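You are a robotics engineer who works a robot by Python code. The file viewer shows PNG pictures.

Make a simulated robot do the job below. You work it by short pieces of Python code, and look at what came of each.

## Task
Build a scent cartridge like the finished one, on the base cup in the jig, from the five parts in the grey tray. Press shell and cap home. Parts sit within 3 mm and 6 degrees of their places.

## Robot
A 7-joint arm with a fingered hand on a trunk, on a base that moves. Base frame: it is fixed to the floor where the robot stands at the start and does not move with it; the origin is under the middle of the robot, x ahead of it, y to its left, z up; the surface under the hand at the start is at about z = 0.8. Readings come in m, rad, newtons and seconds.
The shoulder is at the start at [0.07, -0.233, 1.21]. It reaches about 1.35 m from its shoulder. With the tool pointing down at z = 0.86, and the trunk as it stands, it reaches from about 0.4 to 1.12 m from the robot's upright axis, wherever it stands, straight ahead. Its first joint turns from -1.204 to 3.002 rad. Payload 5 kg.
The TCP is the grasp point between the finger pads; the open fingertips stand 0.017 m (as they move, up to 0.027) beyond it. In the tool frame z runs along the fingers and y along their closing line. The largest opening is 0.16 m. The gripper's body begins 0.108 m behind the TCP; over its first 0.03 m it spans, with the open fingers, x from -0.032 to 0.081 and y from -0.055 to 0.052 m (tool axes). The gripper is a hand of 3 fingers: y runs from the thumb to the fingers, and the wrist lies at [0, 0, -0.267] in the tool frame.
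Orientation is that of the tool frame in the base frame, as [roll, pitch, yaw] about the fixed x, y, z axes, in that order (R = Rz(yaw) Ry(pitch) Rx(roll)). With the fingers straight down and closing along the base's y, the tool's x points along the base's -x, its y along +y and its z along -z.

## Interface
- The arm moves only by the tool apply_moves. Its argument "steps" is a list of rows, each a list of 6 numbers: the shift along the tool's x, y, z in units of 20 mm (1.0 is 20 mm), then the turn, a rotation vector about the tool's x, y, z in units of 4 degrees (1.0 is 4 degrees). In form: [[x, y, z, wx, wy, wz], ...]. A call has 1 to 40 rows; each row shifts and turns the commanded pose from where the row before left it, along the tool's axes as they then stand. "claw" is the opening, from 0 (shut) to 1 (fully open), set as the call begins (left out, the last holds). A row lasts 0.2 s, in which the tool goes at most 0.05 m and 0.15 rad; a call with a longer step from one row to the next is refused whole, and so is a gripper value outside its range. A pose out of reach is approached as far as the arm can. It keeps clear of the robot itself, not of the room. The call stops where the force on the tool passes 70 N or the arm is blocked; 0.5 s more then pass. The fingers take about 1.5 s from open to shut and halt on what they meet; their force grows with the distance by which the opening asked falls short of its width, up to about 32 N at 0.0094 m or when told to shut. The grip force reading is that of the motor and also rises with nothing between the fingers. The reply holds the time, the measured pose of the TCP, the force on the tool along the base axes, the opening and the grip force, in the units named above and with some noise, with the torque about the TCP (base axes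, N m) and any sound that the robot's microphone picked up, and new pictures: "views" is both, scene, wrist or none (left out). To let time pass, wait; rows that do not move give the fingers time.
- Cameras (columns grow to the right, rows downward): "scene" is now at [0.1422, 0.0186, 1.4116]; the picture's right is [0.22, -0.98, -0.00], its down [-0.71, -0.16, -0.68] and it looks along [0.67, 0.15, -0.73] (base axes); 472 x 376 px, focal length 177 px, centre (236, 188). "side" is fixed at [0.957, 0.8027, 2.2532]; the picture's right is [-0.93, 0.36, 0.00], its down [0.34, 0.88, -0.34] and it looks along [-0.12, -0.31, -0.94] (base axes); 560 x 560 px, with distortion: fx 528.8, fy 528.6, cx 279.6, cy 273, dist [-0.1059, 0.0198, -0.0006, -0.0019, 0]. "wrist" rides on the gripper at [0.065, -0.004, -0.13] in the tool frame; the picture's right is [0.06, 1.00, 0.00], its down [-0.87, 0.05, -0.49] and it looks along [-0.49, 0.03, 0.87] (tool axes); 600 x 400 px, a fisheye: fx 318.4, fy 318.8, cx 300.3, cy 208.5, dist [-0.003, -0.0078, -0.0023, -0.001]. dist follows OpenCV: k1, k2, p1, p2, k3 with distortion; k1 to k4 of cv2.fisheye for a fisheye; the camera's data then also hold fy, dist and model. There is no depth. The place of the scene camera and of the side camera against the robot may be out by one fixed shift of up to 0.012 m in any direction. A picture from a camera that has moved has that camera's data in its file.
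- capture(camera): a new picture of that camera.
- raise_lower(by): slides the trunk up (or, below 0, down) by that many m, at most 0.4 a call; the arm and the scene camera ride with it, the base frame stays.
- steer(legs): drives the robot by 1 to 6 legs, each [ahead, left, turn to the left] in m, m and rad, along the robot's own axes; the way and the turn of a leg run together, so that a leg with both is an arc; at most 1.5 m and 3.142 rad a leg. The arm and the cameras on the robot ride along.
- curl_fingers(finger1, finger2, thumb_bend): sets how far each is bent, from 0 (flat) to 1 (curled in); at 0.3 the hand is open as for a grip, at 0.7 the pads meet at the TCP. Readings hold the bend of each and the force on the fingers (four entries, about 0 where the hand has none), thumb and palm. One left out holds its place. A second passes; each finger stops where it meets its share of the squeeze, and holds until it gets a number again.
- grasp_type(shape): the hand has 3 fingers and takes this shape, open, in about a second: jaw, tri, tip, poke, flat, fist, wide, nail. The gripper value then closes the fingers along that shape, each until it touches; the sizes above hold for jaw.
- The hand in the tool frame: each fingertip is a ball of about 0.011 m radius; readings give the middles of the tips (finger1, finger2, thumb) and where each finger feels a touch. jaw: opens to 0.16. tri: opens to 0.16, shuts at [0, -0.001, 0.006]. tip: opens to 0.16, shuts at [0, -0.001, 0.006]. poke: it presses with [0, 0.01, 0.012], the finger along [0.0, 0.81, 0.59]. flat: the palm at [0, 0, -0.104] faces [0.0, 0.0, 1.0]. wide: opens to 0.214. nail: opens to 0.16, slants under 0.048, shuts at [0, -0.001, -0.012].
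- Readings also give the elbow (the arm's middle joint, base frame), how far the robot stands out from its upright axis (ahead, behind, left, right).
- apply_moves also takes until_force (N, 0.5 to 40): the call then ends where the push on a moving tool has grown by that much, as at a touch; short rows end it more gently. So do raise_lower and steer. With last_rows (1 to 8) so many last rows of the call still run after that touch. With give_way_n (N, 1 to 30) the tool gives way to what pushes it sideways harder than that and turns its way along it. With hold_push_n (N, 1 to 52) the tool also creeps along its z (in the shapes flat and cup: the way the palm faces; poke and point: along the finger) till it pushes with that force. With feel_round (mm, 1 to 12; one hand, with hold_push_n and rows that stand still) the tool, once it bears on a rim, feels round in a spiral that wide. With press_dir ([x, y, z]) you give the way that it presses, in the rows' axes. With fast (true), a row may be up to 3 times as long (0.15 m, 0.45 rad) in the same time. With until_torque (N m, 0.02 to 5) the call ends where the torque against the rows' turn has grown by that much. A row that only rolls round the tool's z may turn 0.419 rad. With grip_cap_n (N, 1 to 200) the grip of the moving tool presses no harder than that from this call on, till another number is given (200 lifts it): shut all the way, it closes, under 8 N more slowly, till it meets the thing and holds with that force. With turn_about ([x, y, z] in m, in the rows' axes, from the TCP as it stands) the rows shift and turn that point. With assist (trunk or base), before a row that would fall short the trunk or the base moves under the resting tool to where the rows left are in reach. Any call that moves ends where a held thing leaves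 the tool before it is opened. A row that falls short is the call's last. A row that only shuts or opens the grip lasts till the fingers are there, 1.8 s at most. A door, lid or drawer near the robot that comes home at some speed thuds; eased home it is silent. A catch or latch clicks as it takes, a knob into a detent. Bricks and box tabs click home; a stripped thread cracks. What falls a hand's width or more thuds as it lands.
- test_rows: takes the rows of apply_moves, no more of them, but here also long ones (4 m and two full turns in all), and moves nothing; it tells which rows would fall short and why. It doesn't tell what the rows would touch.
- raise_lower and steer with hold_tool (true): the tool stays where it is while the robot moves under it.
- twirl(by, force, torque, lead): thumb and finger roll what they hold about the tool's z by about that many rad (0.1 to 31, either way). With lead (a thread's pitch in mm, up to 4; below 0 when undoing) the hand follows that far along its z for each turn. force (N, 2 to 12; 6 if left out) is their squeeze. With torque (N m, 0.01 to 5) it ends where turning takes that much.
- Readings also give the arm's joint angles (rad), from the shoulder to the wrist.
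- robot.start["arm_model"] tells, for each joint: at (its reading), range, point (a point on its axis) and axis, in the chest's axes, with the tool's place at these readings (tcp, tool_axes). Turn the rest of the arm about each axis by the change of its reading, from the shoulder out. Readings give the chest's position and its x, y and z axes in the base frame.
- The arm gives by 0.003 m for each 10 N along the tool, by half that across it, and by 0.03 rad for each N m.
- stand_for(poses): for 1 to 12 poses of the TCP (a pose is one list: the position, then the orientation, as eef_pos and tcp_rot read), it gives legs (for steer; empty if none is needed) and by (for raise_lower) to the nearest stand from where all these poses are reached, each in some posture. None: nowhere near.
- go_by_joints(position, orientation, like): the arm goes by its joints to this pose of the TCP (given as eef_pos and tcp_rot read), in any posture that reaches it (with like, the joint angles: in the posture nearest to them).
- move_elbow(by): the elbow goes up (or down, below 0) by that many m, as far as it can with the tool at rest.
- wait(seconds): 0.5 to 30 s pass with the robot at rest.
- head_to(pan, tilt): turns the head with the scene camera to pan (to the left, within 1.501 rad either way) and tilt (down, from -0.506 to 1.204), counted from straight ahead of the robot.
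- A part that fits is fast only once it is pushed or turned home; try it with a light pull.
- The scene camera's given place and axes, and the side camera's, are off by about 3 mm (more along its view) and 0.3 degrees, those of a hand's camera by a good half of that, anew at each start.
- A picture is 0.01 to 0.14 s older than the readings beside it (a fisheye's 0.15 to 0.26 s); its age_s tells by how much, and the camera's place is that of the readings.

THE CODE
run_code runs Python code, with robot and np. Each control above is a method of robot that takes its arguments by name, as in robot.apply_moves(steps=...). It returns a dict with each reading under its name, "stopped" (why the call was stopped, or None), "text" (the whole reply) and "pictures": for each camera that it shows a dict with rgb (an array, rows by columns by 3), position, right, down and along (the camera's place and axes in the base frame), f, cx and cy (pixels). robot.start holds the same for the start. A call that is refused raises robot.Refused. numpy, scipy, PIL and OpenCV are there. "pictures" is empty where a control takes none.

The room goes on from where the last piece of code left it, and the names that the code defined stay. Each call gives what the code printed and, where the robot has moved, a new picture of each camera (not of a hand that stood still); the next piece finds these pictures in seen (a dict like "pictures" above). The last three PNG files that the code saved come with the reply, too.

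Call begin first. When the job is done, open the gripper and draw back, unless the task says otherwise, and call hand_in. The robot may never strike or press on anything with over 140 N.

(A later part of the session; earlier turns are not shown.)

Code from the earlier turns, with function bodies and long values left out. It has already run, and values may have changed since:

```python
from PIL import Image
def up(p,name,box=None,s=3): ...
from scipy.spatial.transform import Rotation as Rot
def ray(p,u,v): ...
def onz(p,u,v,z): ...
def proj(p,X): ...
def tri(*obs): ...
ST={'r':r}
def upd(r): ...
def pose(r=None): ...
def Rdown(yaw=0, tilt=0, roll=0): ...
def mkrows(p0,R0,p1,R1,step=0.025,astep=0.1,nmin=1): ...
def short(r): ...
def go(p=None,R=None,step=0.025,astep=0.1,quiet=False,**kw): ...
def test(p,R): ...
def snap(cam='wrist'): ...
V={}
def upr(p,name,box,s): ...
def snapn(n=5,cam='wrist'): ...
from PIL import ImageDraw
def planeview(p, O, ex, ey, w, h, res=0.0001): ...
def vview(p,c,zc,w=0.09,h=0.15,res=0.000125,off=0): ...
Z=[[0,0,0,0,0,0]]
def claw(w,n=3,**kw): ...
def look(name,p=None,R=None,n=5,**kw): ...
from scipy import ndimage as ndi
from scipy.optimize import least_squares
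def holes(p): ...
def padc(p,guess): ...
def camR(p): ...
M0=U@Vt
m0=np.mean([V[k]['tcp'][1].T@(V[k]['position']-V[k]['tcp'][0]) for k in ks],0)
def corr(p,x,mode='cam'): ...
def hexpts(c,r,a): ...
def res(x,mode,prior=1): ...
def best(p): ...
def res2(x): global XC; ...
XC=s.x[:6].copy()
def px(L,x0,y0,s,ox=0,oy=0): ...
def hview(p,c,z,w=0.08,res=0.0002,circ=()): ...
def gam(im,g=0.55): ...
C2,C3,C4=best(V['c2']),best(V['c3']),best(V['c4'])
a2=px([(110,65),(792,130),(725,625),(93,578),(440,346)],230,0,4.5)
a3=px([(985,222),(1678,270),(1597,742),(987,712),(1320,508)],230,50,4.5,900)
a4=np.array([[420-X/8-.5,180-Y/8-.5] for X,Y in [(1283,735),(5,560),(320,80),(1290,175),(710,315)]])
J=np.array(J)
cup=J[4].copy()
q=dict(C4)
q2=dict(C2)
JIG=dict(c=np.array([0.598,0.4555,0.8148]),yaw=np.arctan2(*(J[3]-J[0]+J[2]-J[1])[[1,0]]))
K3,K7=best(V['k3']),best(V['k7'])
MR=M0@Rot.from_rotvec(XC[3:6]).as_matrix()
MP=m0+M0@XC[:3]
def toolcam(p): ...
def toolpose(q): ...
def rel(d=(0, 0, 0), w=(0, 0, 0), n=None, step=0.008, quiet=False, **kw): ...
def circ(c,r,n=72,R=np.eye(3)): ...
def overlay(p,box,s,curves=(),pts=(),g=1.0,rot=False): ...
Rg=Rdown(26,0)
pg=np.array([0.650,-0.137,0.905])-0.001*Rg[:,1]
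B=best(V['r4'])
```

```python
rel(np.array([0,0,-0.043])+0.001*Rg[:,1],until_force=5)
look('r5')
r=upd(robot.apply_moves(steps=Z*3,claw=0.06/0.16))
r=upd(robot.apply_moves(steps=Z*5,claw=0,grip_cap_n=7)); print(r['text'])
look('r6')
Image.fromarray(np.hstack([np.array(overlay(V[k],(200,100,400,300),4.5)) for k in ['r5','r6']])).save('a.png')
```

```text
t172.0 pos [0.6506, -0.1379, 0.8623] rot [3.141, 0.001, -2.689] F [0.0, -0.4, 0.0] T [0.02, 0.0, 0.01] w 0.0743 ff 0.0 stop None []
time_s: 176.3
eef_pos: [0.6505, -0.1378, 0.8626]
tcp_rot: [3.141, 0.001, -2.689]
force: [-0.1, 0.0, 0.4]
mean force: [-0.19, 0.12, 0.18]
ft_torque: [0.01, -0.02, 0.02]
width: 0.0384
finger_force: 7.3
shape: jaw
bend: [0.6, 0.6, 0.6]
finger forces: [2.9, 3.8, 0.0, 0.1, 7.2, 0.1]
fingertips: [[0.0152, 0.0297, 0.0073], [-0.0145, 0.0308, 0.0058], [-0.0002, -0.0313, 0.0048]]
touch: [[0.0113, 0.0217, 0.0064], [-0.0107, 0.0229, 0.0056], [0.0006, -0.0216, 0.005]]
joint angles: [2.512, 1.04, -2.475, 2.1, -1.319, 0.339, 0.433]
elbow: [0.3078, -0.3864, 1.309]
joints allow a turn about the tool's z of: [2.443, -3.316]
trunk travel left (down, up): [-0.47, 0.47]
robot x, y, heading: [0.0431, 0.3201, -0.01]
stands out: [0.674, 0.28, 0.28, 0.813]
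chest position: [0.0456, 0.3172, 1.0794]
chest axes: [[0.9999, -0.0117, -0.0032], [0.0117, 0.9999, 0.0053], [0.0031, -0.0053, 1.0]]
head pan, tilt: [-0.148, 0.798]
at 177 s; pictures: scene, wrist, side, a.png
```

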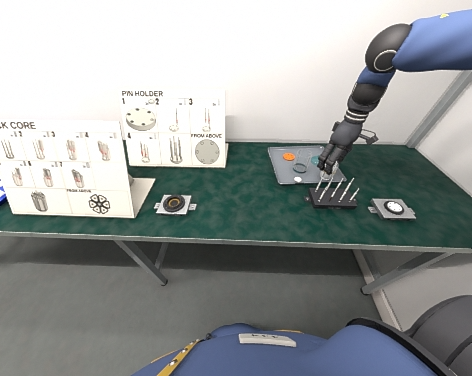

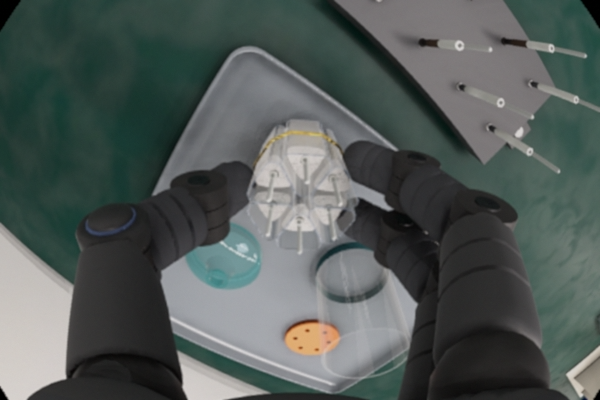

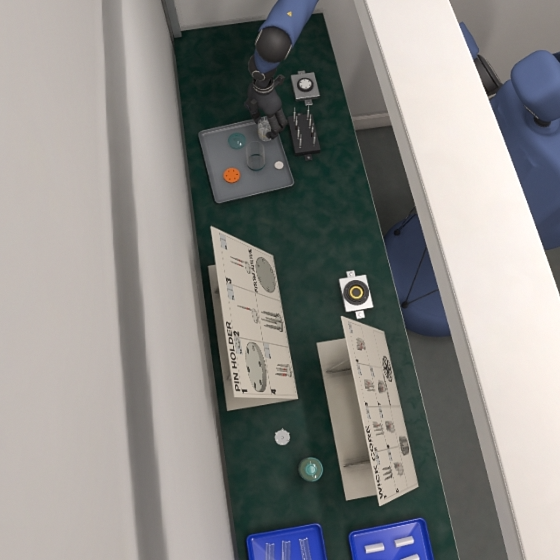

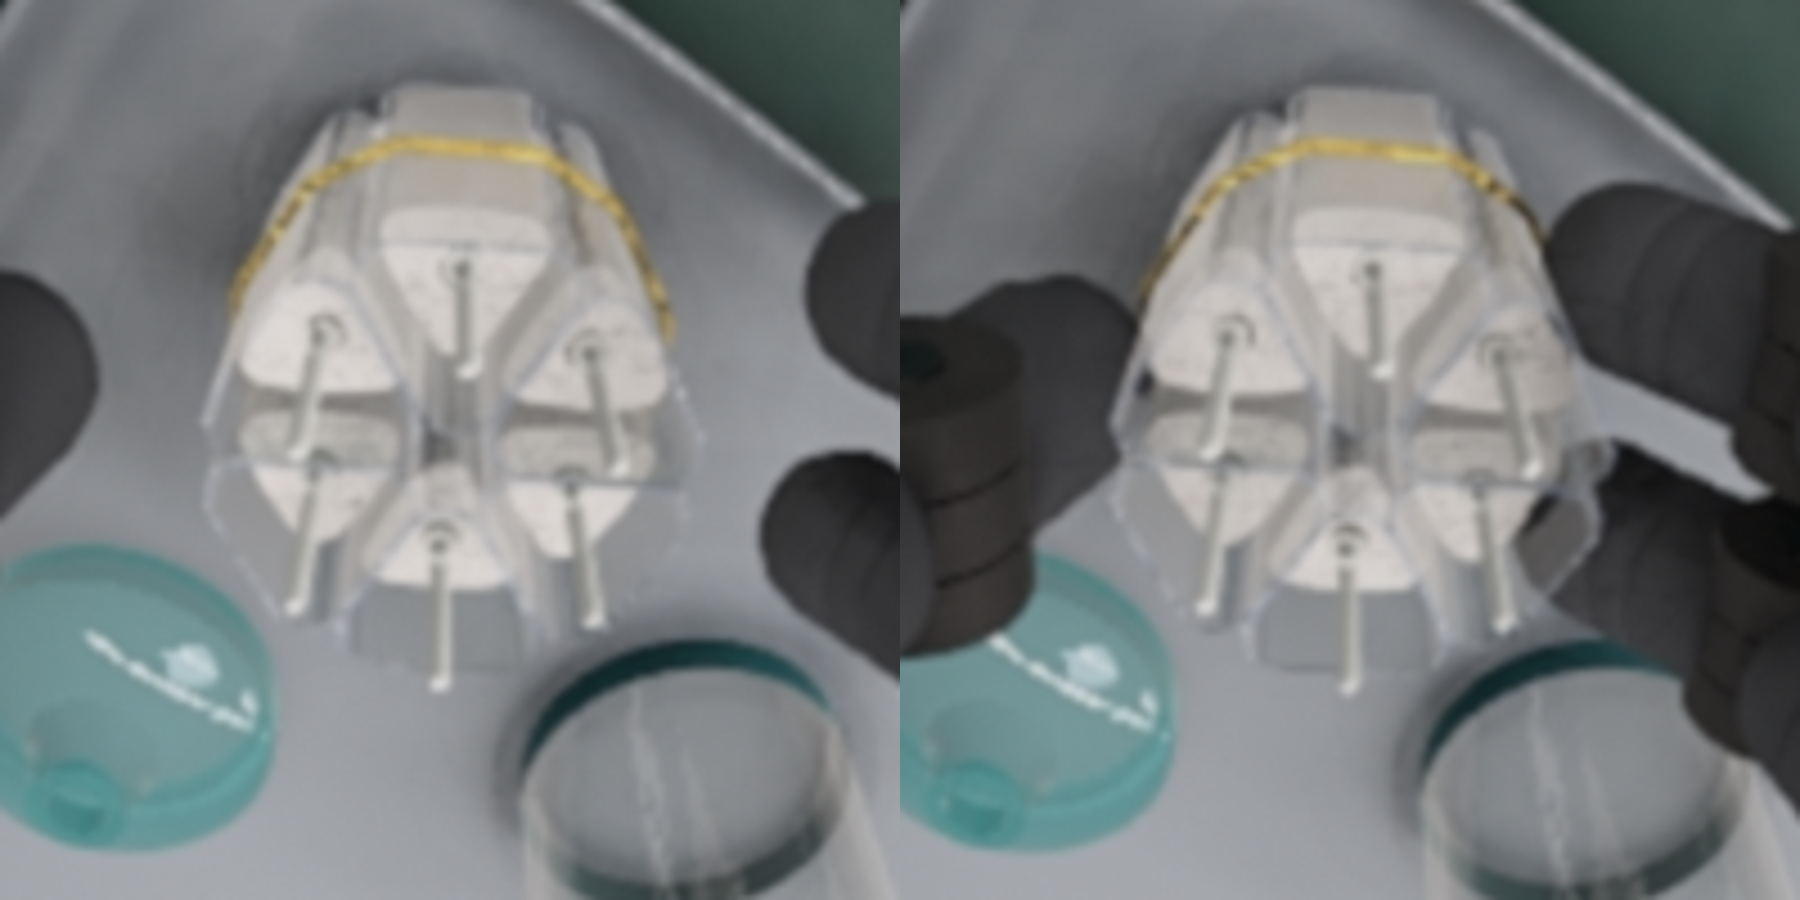

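```python
r=upd(robot.apply_moves(steps=Z*3,claw=0,grip_cap_n=12)); print(short(r),r['finger forces'])
rel([0,0,0.024]); rel([0,0,0.10],step=0.015)
look('r7'); print(ST['r']['text'])
Image.fromarray(np.hstack([np.array(overlay(V[k],(200,100,400,300),4.5)) for k in ['r6','r7']])).save('a.png')
```

```text
t178.0 pos [0.6505, -0.1378, 0.8626] rot [3.141, 0.001, -2.689] F [-0.8, 0.1, 0.1] T [0.03, 0.01, 0.0] w 0.0384 ff 11.9 stop None [5.7, 5.5, 0.0, 0.0, 11.8, 0.1]
t179.2 pos [0.6487, -0.1386, 0.8857] rot [-3.139, 0.0, -2.688] F [-0.1, 1.0, -0.3] T [-0.02, -0.05, -0.02] w 0.0384 ff 11.4 stop None []
t181.0 pos [0.6504, -0.136, 0.9861] rot [-3.139, -0.001, -2.688] F [-0.2, -0.6, 0.2] T [-0.01, -0.01, 0.02] w 0.0384 ff 12.0 stop None []
time_s: 182.0
eef_pos: [0.6507, -0.1362, 0.9858]
tcp_rot: [-3.139, -0.001, -2.688]
force: [-0.6, 0.9, -0.4]
mean force: [-0.06, 0.23, -0.06]
ft_torque: [0.0, 0.02, -0.04]
width: 0.0384
finger_force: 12.2
shape: jaw
bend: [0.61, 0.6, 0.6]
finger forces: [5.9, 5.7, 0.1, 0.0, 11.8, 0.0]
fingertips: [[0.0151, 0.0286, 0.0061], [-0.015, 0.031, 0.0079], [-0.0002, -0.0313, 0.0048]]
touch: [[0.0106, 0.0219, 0.0059], [-0.011, 0.0237, 0.0066], [0.0002, -0.0215, 0.0055]]
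joint angles: [2.653, 0.988, -2.414, 2.032, -1.471, 0.513, 0.363]
elbow: [0.285, -0.3703, 1.3582]
trunk travel left (down, up): [-0.47, 0.47]
robot x, y, heading: [0.0431, 0.3201, -0.01]
stands out: [0.676, 0.28, 0.28, 0.796]
chest position: [0.0459, 0.3179, 1.0801]
chest axes: [[0.9999, -0.0117, -0.0031], [0.0117, 0.9999, 0.0052], [0.003, -0.0052, 1.0]]
head pan, tilt: [-0.148, 0.798]
at 182 s; pictures: scene, wrist, side, a.png
```

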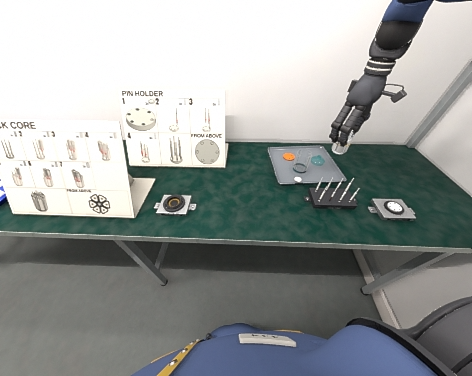

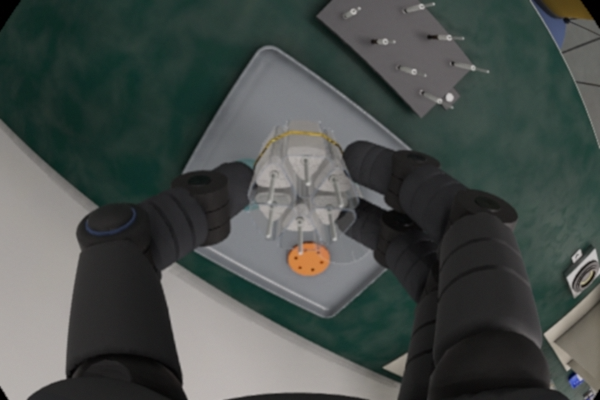

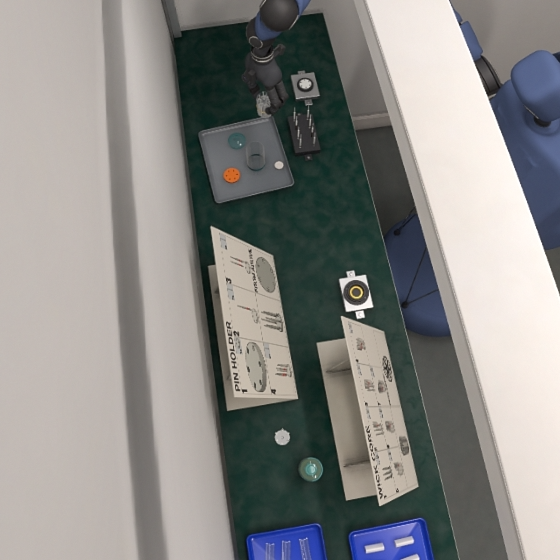

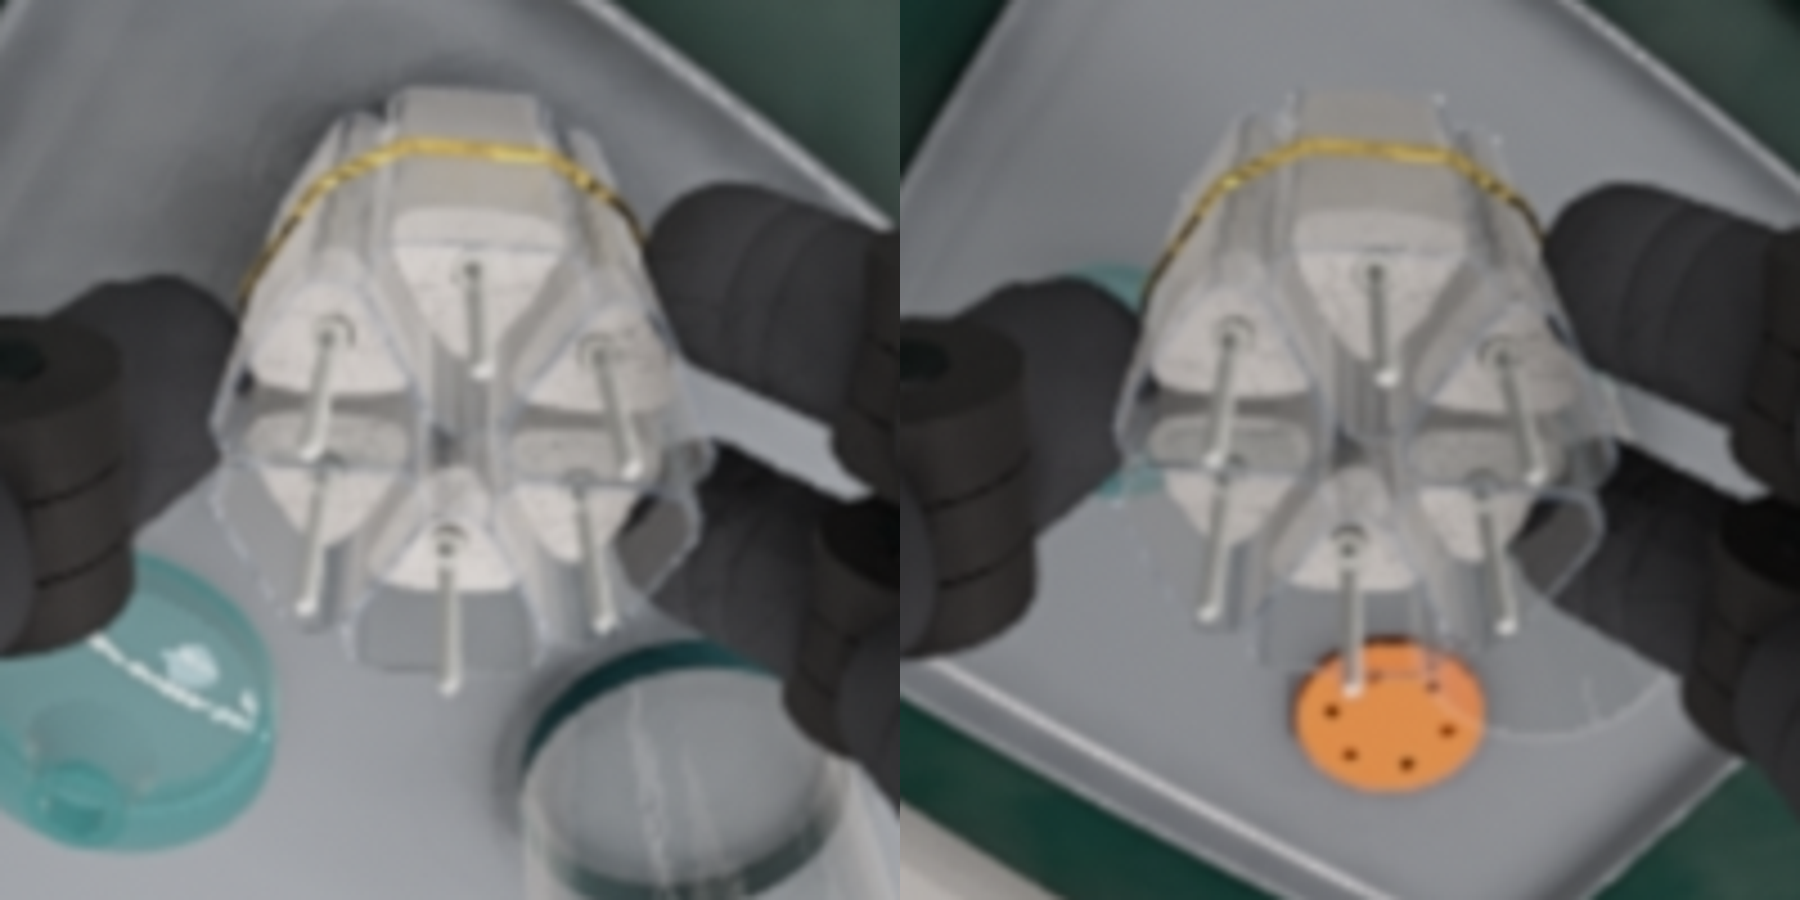

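```python
tp=px([(1386,376),(1536,471),(1506,627),(1354,689),(1208,611),(1215,459)],200,100,4.5,900)
bs=px([(1375,272),(1500,358),(1481,492),(1349,549),(1222,480),(1230,342)],200,100,4.5,900)
T=toolcam(V['r7'])
def f(x):
    Rr=Rot.from_rotvec([x[4],x[5],0]).as_matrix()
    a=hexpts([0,0,0],x[6],x[3]); b=hexpts([0,0,-x[7]],x[6],x[3])
    return np.r_[(proj(T,x[:3]+a@Rr.T)-bs).ravel(),(proj(T,x[:3]+b@Rr.T)-tp).ravel(),(x[2]-0.006)/0.002,x[4]/0.02,x[5]/0.02]
s=least_squares(f,[0,0,0.006,0,0,0,0.016,0.027],x_scale=0.001); print(s.x,np.sqrt(np.mean(s.fun**2)))
coreT=s.x.copy()
def edgepts(p,X,Tn,Nn,pol,rng=3.0,chan=None,minc=8):
    # X points, Tn tangents, Nn outward 3D normals; pol=+1: brighter outward
    im=p['rgb'].astype(float); im=im.mean(2) if chan is None else im@np.array(chan)
    u=proj(p,X); t=proj(p,X+1e-4*Tn)-u; t/=np.linalg.norm(t,axis=1)[:,None]
    n=np.stack([t[:,1],-t[:,0]],1); n*=np.sign(((proj(p,X+1e-4*Nn)-u)*n).sum(1))[:,None]
    ss=np.arange(-rng-2,rng+2.01,0.25); pts=u[:,None,:]+ss[None,:,None]*n[:,None,:]
    v=ndi.map_coordinates(im,[pts[...,1],pts[...,0]],order=3,mode='nearest'); g=np.gradient(v,axis=1)*4*pol
    out=np.zeros_like(u); ok=np.zeros(len(u),bool)
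    for i in range(len(u)):
        j=8+np.argmax(g[i,8:-8])
        if g[i,j]<minc or j in(8,len(ss)-9) or not(3<u[i,0]<596 and 3<u[i,1]<396): continue
        w=np.clip(g[i,j-7:j+8]-0.4*g[i,j],0,None); out[i]=u[i]+n[i]*(w@ss[j-7:j+8])/w.sum(); ok[i]=True
    return out,n,ok
def platemodel(a=0.04,b=0.05):
    X=[];Tn=[];Nn=[]
    for sg in(-1,1):
        for y in np.linspace(-b+0.003,b-0.003,32):
            if abs(y)>0.022: X.append([sg*a,y,0]);Tn.append([0,1,0]);Nn.append([sg,0,0])
        for x in np.linspace(-a+0.003,a-0.003,26):
            if abs(x)>0.014: X.append([x,sg*b,0]);Tn.append([1,0,0]);Nn.append([0,sg,0])
    Rz=Rot.from_euler('z',JIG['yaw']).as_matrix()
    return JIG['c']+np.array(X)@Rz.T,np.array(Tn)@Rz.T,np.array(Nn)@Rz.T
def shiftcam(p,x):
    q=dict(p); Rr=Rot.from_rotvec(x[3:6]).as_matrix(); tp_,_=toolpose(p)
    q['position']=tp_+Rr@(p['position']-tp_)+x[:3]; q['right'],q['down'],q['along']=(Rr@camR(p)).T; return q
def jigfit(p,verbose=True):
    B=best(p); X,Tn,Nn=platemodel(); x=np.zeros(7)
    for it in range(3):
        q=shiftcam(B,x); e,n,ok=edgepts(q,X,Tn,Nn,-1,rng=4 if it==0 else 2,minc=18)
        # keep only points with bright plate inside and green bench outside
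        im=p['rgb'].astype(float)
        def samp(P): return np.stack([ndi.map_coordinates(im[...,c],[P[:,1],P[:,0]],order=1) for c in range(3)],1)
        o=samp(e+3.5*n); i_=samp(e-3*n); ok&=(i_.mean(1)>o.mean(1)+60)&(o[:,1]-o[:,0]>3)
        def f(x): return np.r_[(((proj(shiftcam(B,x),X[ok])-e[ok])*n[ok]).sum(1)+x[6])/0.35,x[:3]/0.001,x[3:6]/0.002,x[6]/0.3]
        s=least_squares(f,x,x_scale=0.001,loss='soft_l1'); x=s.x
    if verbose: print('jigfit n',ok.sum(),'shift mm',x[:3]*1000,'rot mrad',x[3:6]*1000,'bias %.2f rms %.2f'%(x[6],0.35*np.sqrt(np.mean(s.fun[:-7]**2))))
    q=shiftcam(B,x); q['edge']=e[ok]; return q
def brass(q):
    c=np.array([0.598,0.4555,0.8197]); t=np.linspace(0,2*np.pi,60,endpoint=False); N=np.stack([np.cos(t),np.sin(t),0*t],1); Tn=np.stack([-np.sin(t),np.cos(t),0*t],1)
    e,n,ok=edgepts(q,c+0.013*N,Tn,N,1,chan=[0.5,0.5,-1])
    s=least_squares(lambda x:((proj(q,np.r_[x[:2],c[2]]+x[2]*N[ok])-e[ok])*n[ok]).sum(1),[c[0],c[1],0.013],x_scale=0.001,loss='soft_l1',f_scale=0.3); return s.x,ok.sum()
for k in ['c2','c3','c4']:
    q=jigfit(V[k]); print(brass(q))
go([0.63,0.05,0.99],Rdown(5,0),step=0.02)
go([0.598,0.40,0.97],Rdown(-11.4,0),step=0.02)
look('p1',[0.598,0.4545,0.91],Rdown(-11.4,0),step=0.012)
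q=jigfit(V['p1']); print(toolpose(q)[0])
overlay(q,(180,60,420,280),5,curves=[(circ([0.598,0.4555,0.827],0.0205),'red')],pts=[(platemodel()[0],'blue')],g=0.7).save('a.png')
```

```text
[-0.0022  0.0022  0.006   0.0119  0.0217 -0.0081  0.0165  0.0257] 0.46913549218313677
jigfit n 68 shift mm [ 0.087   0.234  -0.1187] rot mrad [-0.7924 -0.5374 -0.0835] bias -0.44 rms 0.10
(array([0.5981, 0.4553, 0.0134]), np.int64(60))
jigfit n 67 shift mm [-0.3155 -0.1331  0.141 ] rot mrad [-0.4258  0.3245  0.5504] bias -0.13 rms 0.18
(array([0.5982, 0.4555, 0.0136]), np.int64(60))
jigfit n 46 shift mm [ 0.0061 -0.1275  0.2732] rot mrad [ 1.9452 -0.1528  0.6802] bias 0.20 rms 0.13
(array([0.5989, 0.4555, 0.0134]), np.int64(39))
t184.5 pos [0.6292, 0.0498, 0.9912] rot [3.141, 0.003, -3.054] F [-0.2, 0.5, 0.1] T [0.03, -0.03, 0.01] w 0.0384 ff 12.0 stop None
t188.5 pos [0.5984, 0.397, 0.9679] rot [-3.14, -0.009, 2.95] F [0.1, -0.2, -0.9] T [-0.03, 0.01, -0.01] w 0.0385 ff 11.9 stop None
t190.3 pos [0.5989, 0.4572, 0.9098] rot [-3.141, -0.002, 2.94] F [-0.6, 0.5, 0.2] T [0.0, 0.01, 0.01] w 0.0385 ff 11.8 stop None
jigfit n 39 shift mm [-0.5836  0.3287  0.8134] rot mrad [0.2693 0.5433 0.3473] bias -0.28 rms 0.12
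[0.5977 0.4574 0.9117]
at 191 s; pictures: scene, wrist, side, a.png
```

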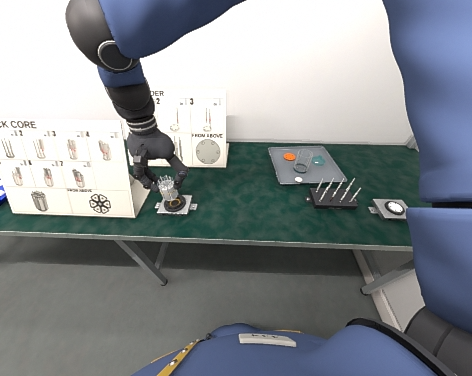

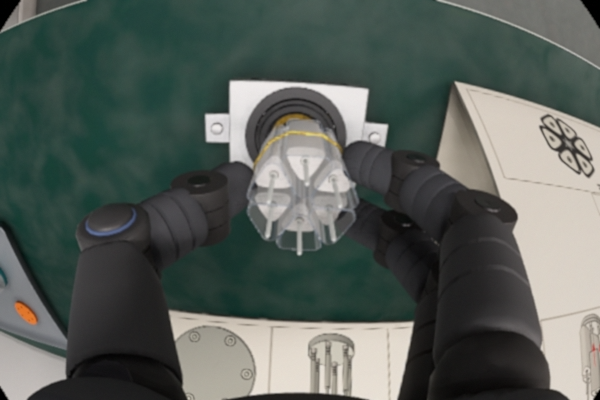

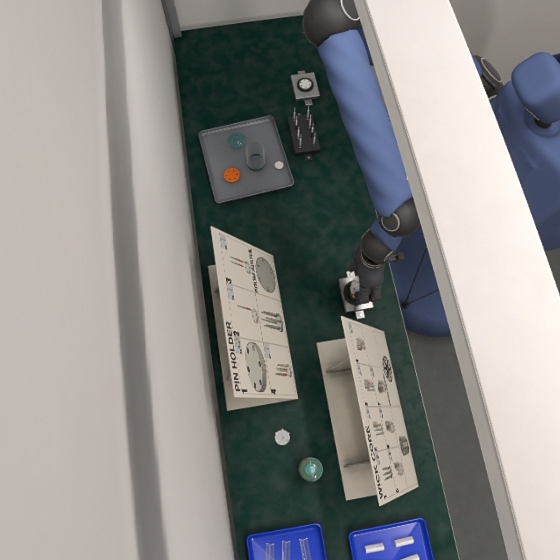

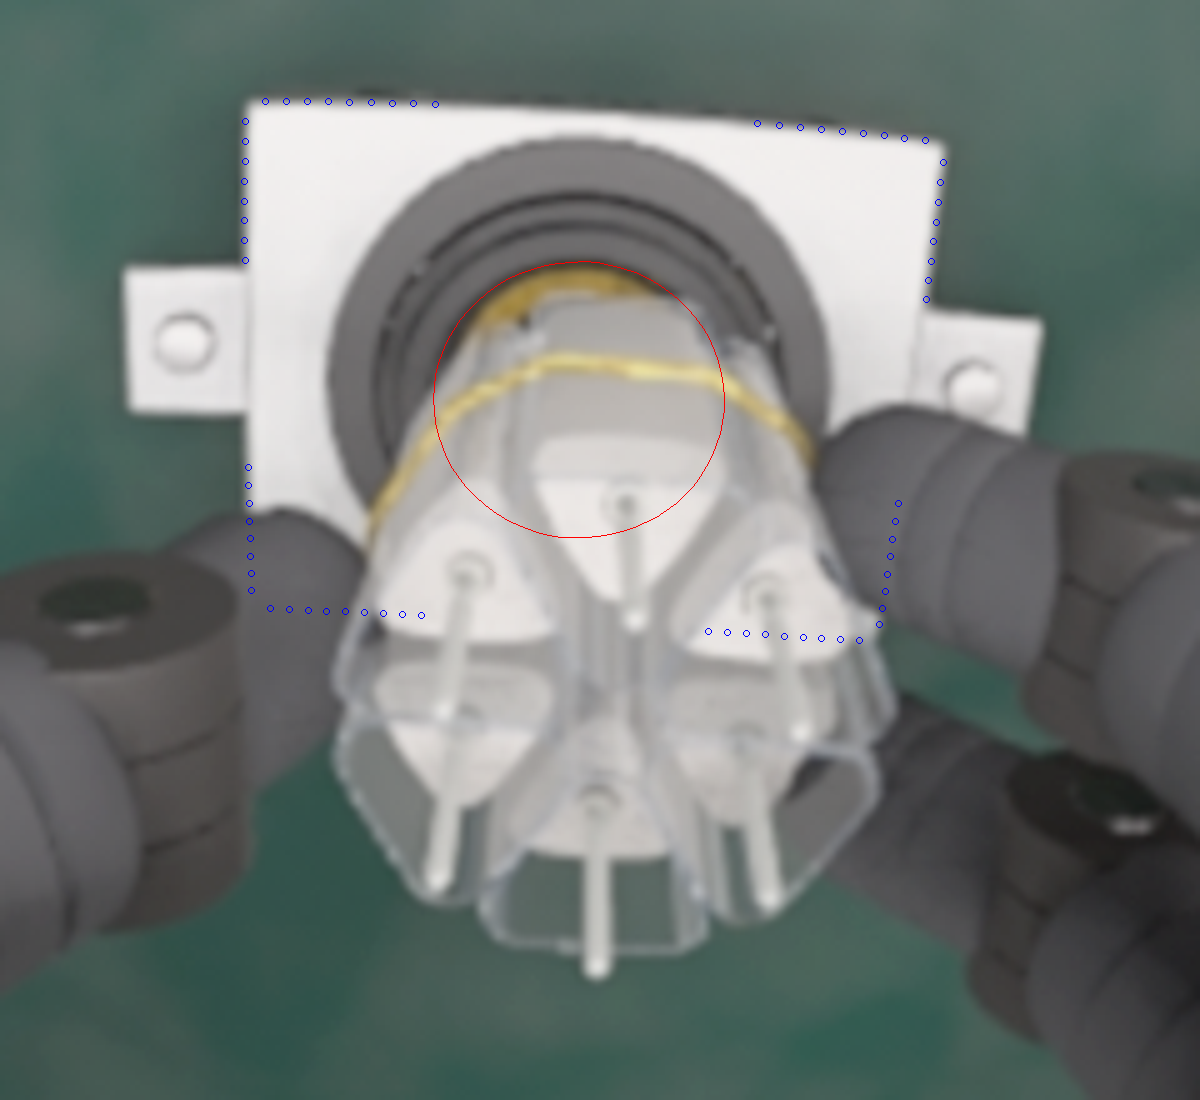

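```python
def ballcurve(q,c,r):
    d=np.array(c)-q['position']; L=np.linalg.norm(d); d/=L
    e1=np.cross(d,[0,1,0]); e1/=np.linalg.norm(e1); e2=np.cross(d,e1)
    return circ(np.array(c)-d*r*r/L,r*np.sqrt(1-r*r/L/L),R=np.stack([e1,e2,d],1))
T=toolcam(V['r3']); print(MP)
tips=[[0.015,0.048,0.006],[-0.015,0.048,0.006],[0,-0.0496,0.005]]
overlay(T,(150,120,450,270),6,curves=[(ballcurve(T,c,0.011),'red') for c in tips]+[(ballcurve(T,c,0.012),'yellow') for c in tips],g=0.7).save('a.png')
# joint fit of the standing core from r4, r5 and the model
tp5=px([(470,372),(620,468),(594,621),(441,684),(296,606),(299,452)],200,100,4.5)
tp4=px([(617,428),(747,512),(730,652),(597,712),(471,636),(476,494)],180,60,5)
for nm,tp_ in [('r4',tp4),('r5',tp5),('r7',tp)]:
    T=toolcam(V[nm])
    s=least_squares(lambda x:(proj(T,hexpts(x[:3],0.0165,x[3]))-tp_).ravel(),[0,0,0,0],x_scale=0.001); print(nm,s.x,np.sqrt(np.mean(s.fun**2)),toolpose(best(V[nm]))[0])
```

```text
[ 0.0664 -0.0033 -0.1305]
r4 [-0.0014  0.0018  0.0258  0.0013] 0.1416570912448847 [ 0.6502 -0.1377  0.9051]
r5 [-0.0018  0.0015 -0.0192  0.0047] 0.4125359322388986 [ 0.6498 -0.1379  0.8628]
r7 [-0.0019  0.0028 -0.0198  0.0066] 0.6386660338690243 [ 0.6499 -0.1368  0.9858]
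at 191 s; pictures: a.png
```

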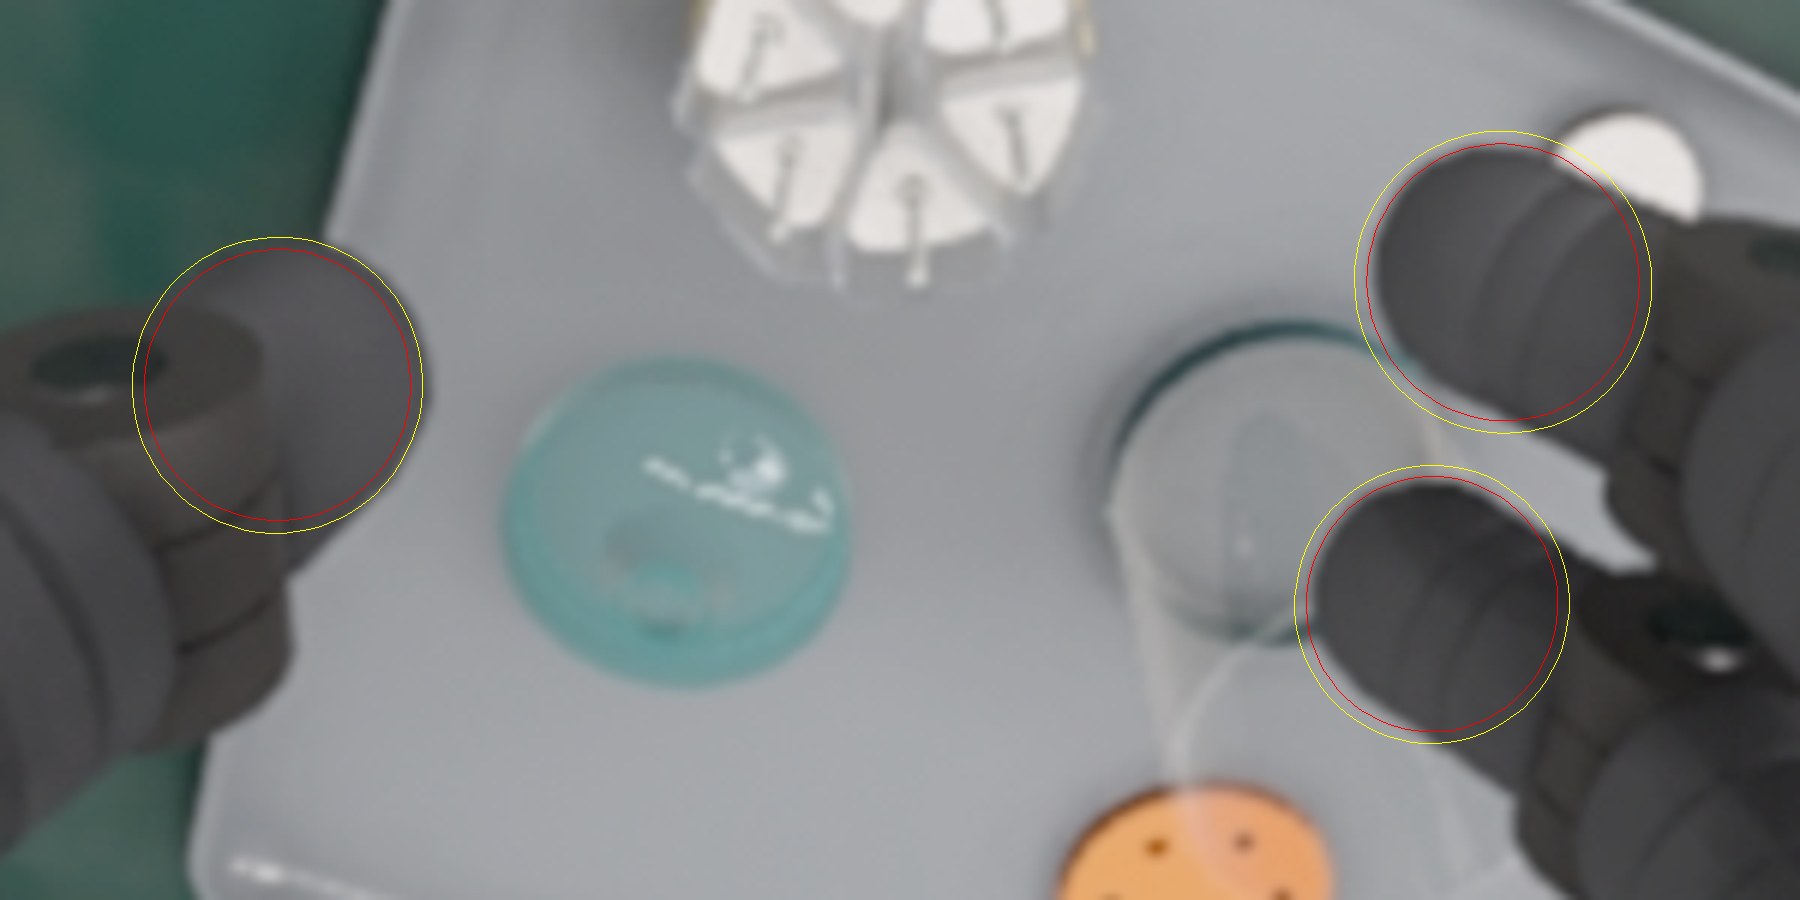

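```python
CUP=np.array([0.5981,0.4554,0.8197])
def align(name,ptT,z,tol=0.0003,it=4,target=None,level=True):
    tgt=CUP if target is None else target
    for i in range(it):
        q=jigfit(look(name,n=3),verbose=False); tp_,R_=toolpose(q); X=tp_+R_@ptT
        d=np.array([tgt[0]-X[0],tgt[1]-X[1],z-tp_[2]]); w=np.cross(R_[:,2],[0,0,-1])
        print('tcp',tp_,'err mm',d*1000,'tilt mrad',w[:2]*1000)
        if np.linalg.norm(d[:2])<tol and abs(d[2])<0.001: break
        if i==it-1: break
        if not level or np.linalg.norm(w)<0.004: w=w*0
        d=d-np.cross(w,R_@ptT)
        rel(d,np.degrees(w),quiet=True)
    return q
footT=np.array([-0.0005,0.0022,0.0585])
q=align('p2',footT,0.892)
overlay(q,(180,60,420,280),5,curves=[(circ([0.598,0.4555,0.827],0.0205),'red')],pts=[(platemodel()[0],'blue')],g=0.7).save('a.png')
```

```text
tcp [0.5977 0.4574 0.9118] err mm [ -0.3851  -4.1876 -19.7604] tilt mrad [-2.0223 -1.7424]
tcp [0.5969 0.4521 0.8937] err mm [ 0.3328  1.1321 -1.7174] tilt mrad [-1.6706 -1.1121]
tcp [0.5974 0.4532 0.8913] err mm [-0.1366 -0.0418  0.6963] tilt mrad [-2.3867 -2.1356]
at 196 s; pictures: scene, wrist, side, a.png
```

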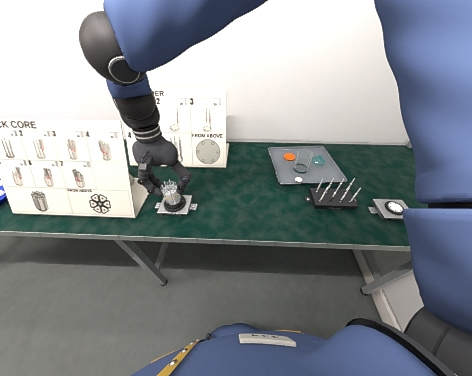

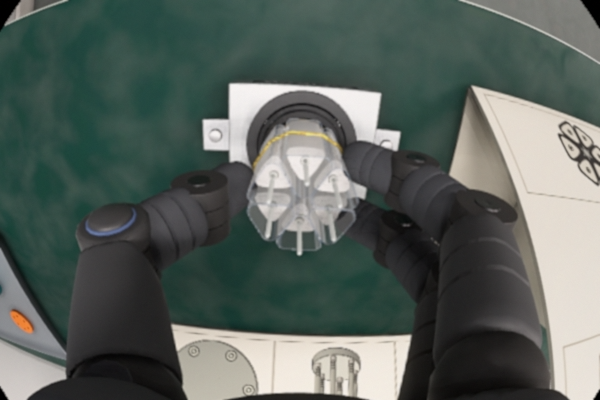

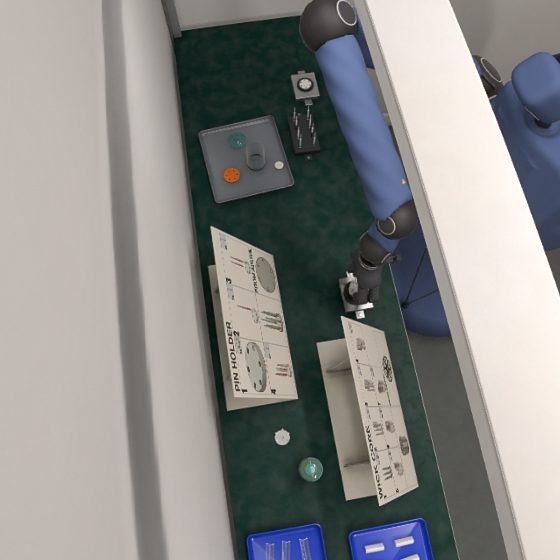

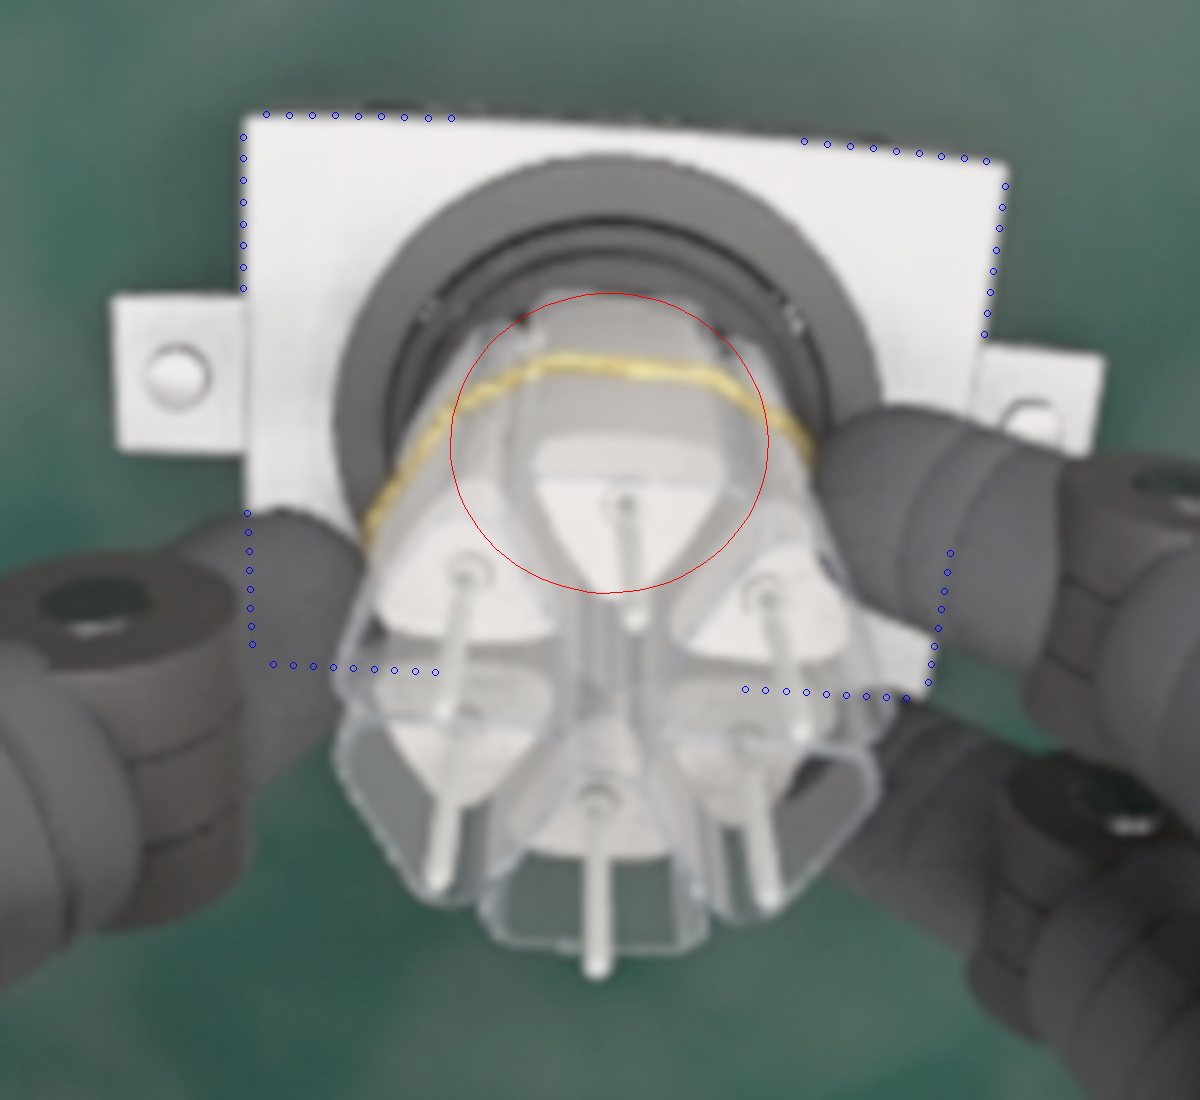

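```python
def extra(r):
    known=('time_s','eef_pos','tcp_rot','force','mean force','ft_torque','width','finger','shape','bend','touch','joint','elbow','trunk','robot x','stands','chest','head')
    return [l for l in r['text'].split('\n') if not l.startswith(known)]
def stepdown(dz,n,fmax,still=4):
    tot=0
    for i in range(n):
        R0=pose()[1]
        r=upd(robot.apply_moves(steps=[[float(a) for a in R0.T@[0,0,-dz]/0.02]+[0,0,0]]+Z*still)); tot+=dz
        F=np.array(r.get('mean force',r['force']))
        print('%.1f'%(tot*1000),r['eef_pos'],'F',F,'T',r['ft_torque'],'w',r['width'],r['stopped'] or '',extra(r) or '')
        if np.linalg.norm(F)>fmax or r['stopped']: break
    return r
r=stepdown(0.0015,12,3.0)
q=jigfit(look('p3',n=3)); print(toolpose(q)[0])
overlay(q,(180,60,420,280),5,g=0.7).save('a.png')
```

```text
1.5 [0.5972, 0.4542, 0.8887] F [-0.09 -0.19 -0.41] T [0.01, 0.0, 0.02] w 0.0385  
3.0 [0.5963, 0.4541, 0.8873] F [ 0.3   0.05 -0.62] T [0.0, -0.02, 0.04] w 0.0385  
4.5 [0.5969, 0.4541, 0.8857] F [ 0.05  0.07 -0.29] T [-0.02, 0.04, -0.01] w 0.0385  
6.0 [0.5971, 0.4529, 0.8843] F [-0.02  0.28 -0.11] T [0.02, 0.02, -0.04] w 0.0385  
7.5 [0.5972, 0.4546, 0.8832] F [ 0.36  0.   -0.25] T [-0.03, 0.0, -0.02] w 0.0385  
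9.0 [0.5973, 0.4532, 0.8825] F [-0.09 -0.17 -0.25] T [-0.03, -0.02, -0.03] w 0.0385  
10.5 [0.5972, 0.4524, 0.8796] F [-0.25  0.04 -0.23] T [0.02, -0.01, 0.01] w 0.0385  
12.0 [0.5964, 0.4531, 0.8788] F [0.35 0.25 0.14] T [-0.01, -0.01, -0.03] w 0.0385  
13.5 [0.5982, 0.4543, 0.8774] F [-0.8  -0.36  4.12] T [0.03, 0.01, 0.0] w 0.0387  
jigfit n 38 shift mm [-0.8147 -0.4973  0.7309] rot mrad [ 0.1103  0.3976 -2.2353] bias -0.19 rms 0.11
[0.5974 0.4541 0.8788]
at 207 s; pictures: scene, wrist, side, a.png
```

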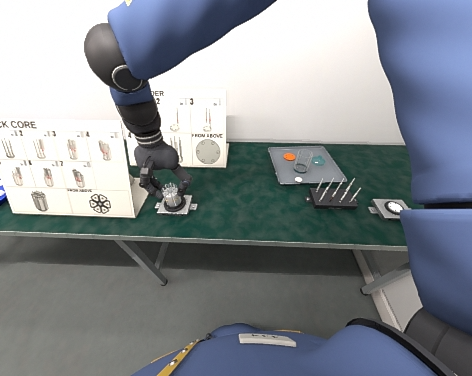

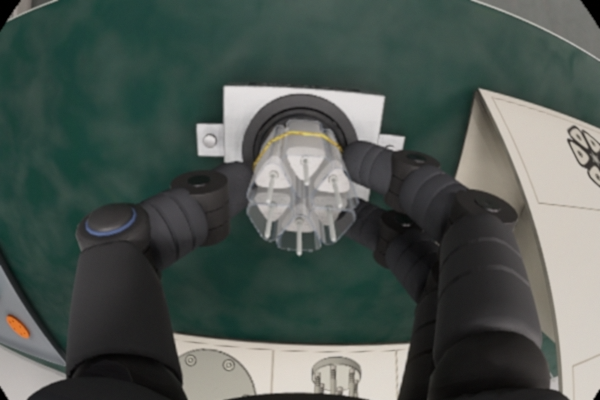

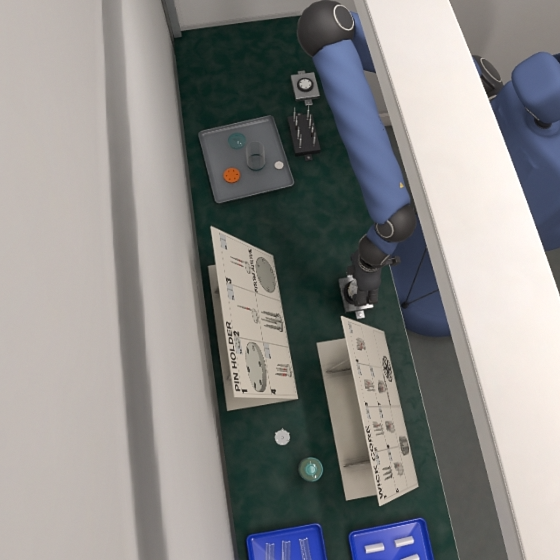

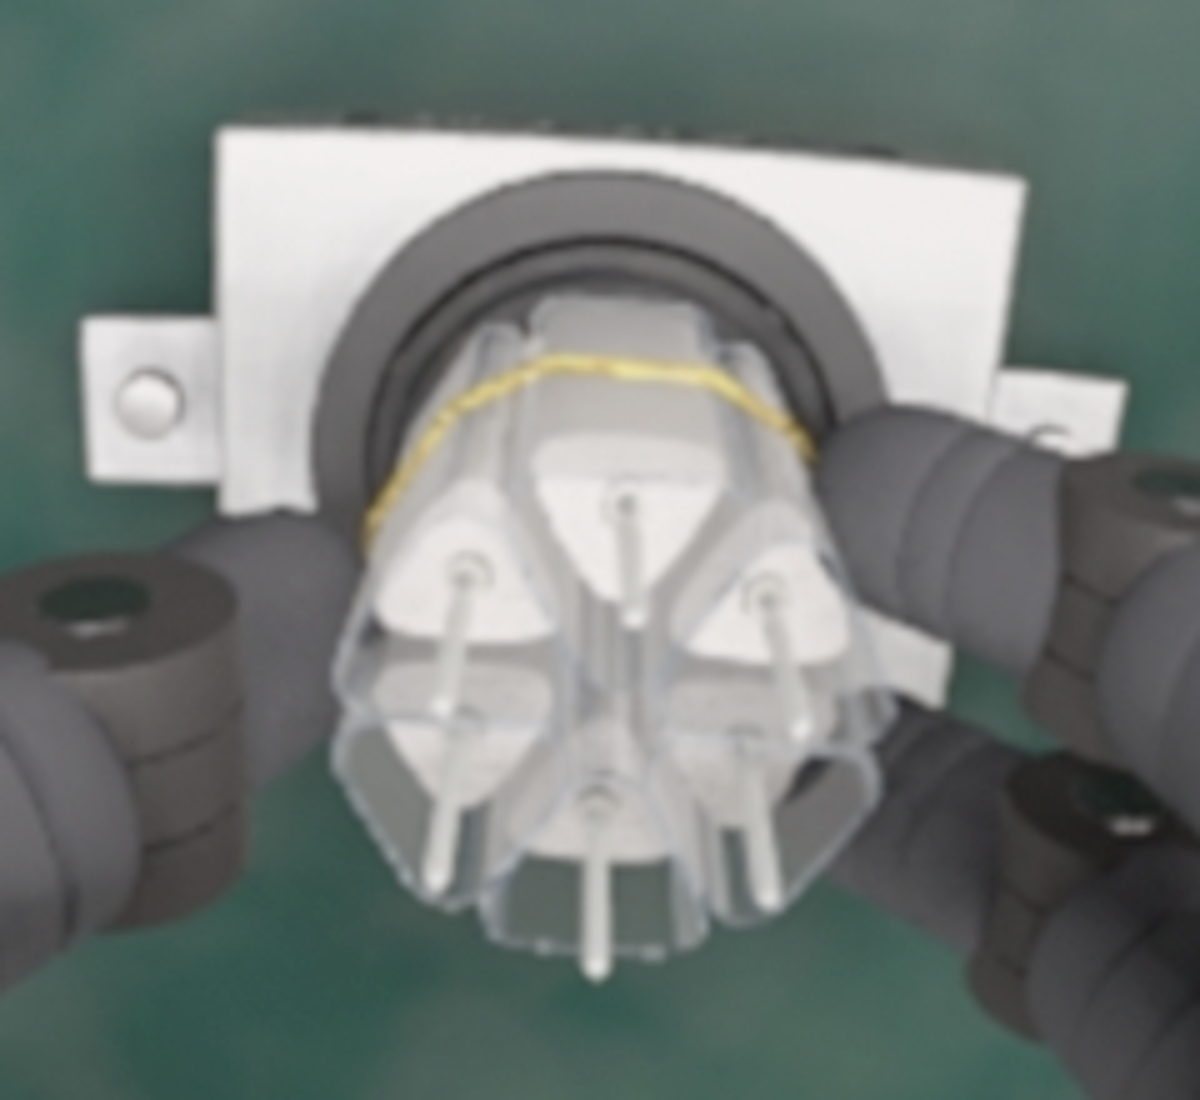

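```python
rel([0,0,0.0018],quiet=True)
q=align('p4',footT,0.880,level=False)
print(ST['r']['mean force'])
r=stepdown(0.0007,5,1.2)
r=upd(robot.apply_moves(steps=Z*4,claw=0.05/0.16)); print(short(r))
r=upd(robot.apply_moves(steps=Z*4,claw=0.075/0.16)); print(short(r))
q=jigfit(look('p5',n=4)); print(toolpose(q)[0])
overlay(q,(180,60,420,280),5,g=0.8,pts=[(hexpts([CUP[0],CUP[1],0.900],0.0162,np.radians(-11.4)),'red')]).save('a.png')
```

```text
tcp [0.5975 0.4542 0.8791] err mm [-0.2795 -0.9835  0.92  ] tilt mrad [-1.4049 -1.6458]
tcp [0.597  0.4532 0.8804] err mm [ 0.3776  0.0904 -0.4466] tilt mrad [-1.7554 -2.9551]
tcp [0.597  0.4532 0.8805] err mm [ 0.3822  0.089  -0.4563] tilt mrad [-1.7498 -3.0002]
tcp [0.5971 0.4533 0.8793] err mm [ 0.2253 -0.1156  0.665 ] tilt mrad [-1.9719 -2.3705]
[0.17, 0.27, -0.19]
0.7 [0.5983, 0.4522, 0.878] F [ 0.16 -0.11  0.19] T [-0.02, 0.01, 0.01] w 0.0387  
1.4 [0.5984, 0.4525, 0.8775] F [-0.3  -0.15  1.43] T [0.02, -0.03, 0.06] w 0.0387  
t216.2 pos [0.5965, 0.4533, 0.8773] rot [3.141, -0.003, 2.941] F [-0.3, 0.7, -0.5] T [-0.01, 0.02, -0.02] w 0.0491 ff 0.1 stop None
t217.6 pos [0.5965, 0.4533, 0.8773] rot [3.141, -0.003, 2.941] F [0.0, 0.2, 0.3] T [-0.02, 0.01, 0.02] w 0.0747 ff 0.1 stop None
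jigfit n 58 shift mm [-0.1244  0.551   1.1288] rot mrad [0.3338 1.4403 0.2722] bias -0.14 rms 0.22
[0.5972 0.4537 0.8782]
at 219 s; pictures: scene, wrist, side, a.png
```

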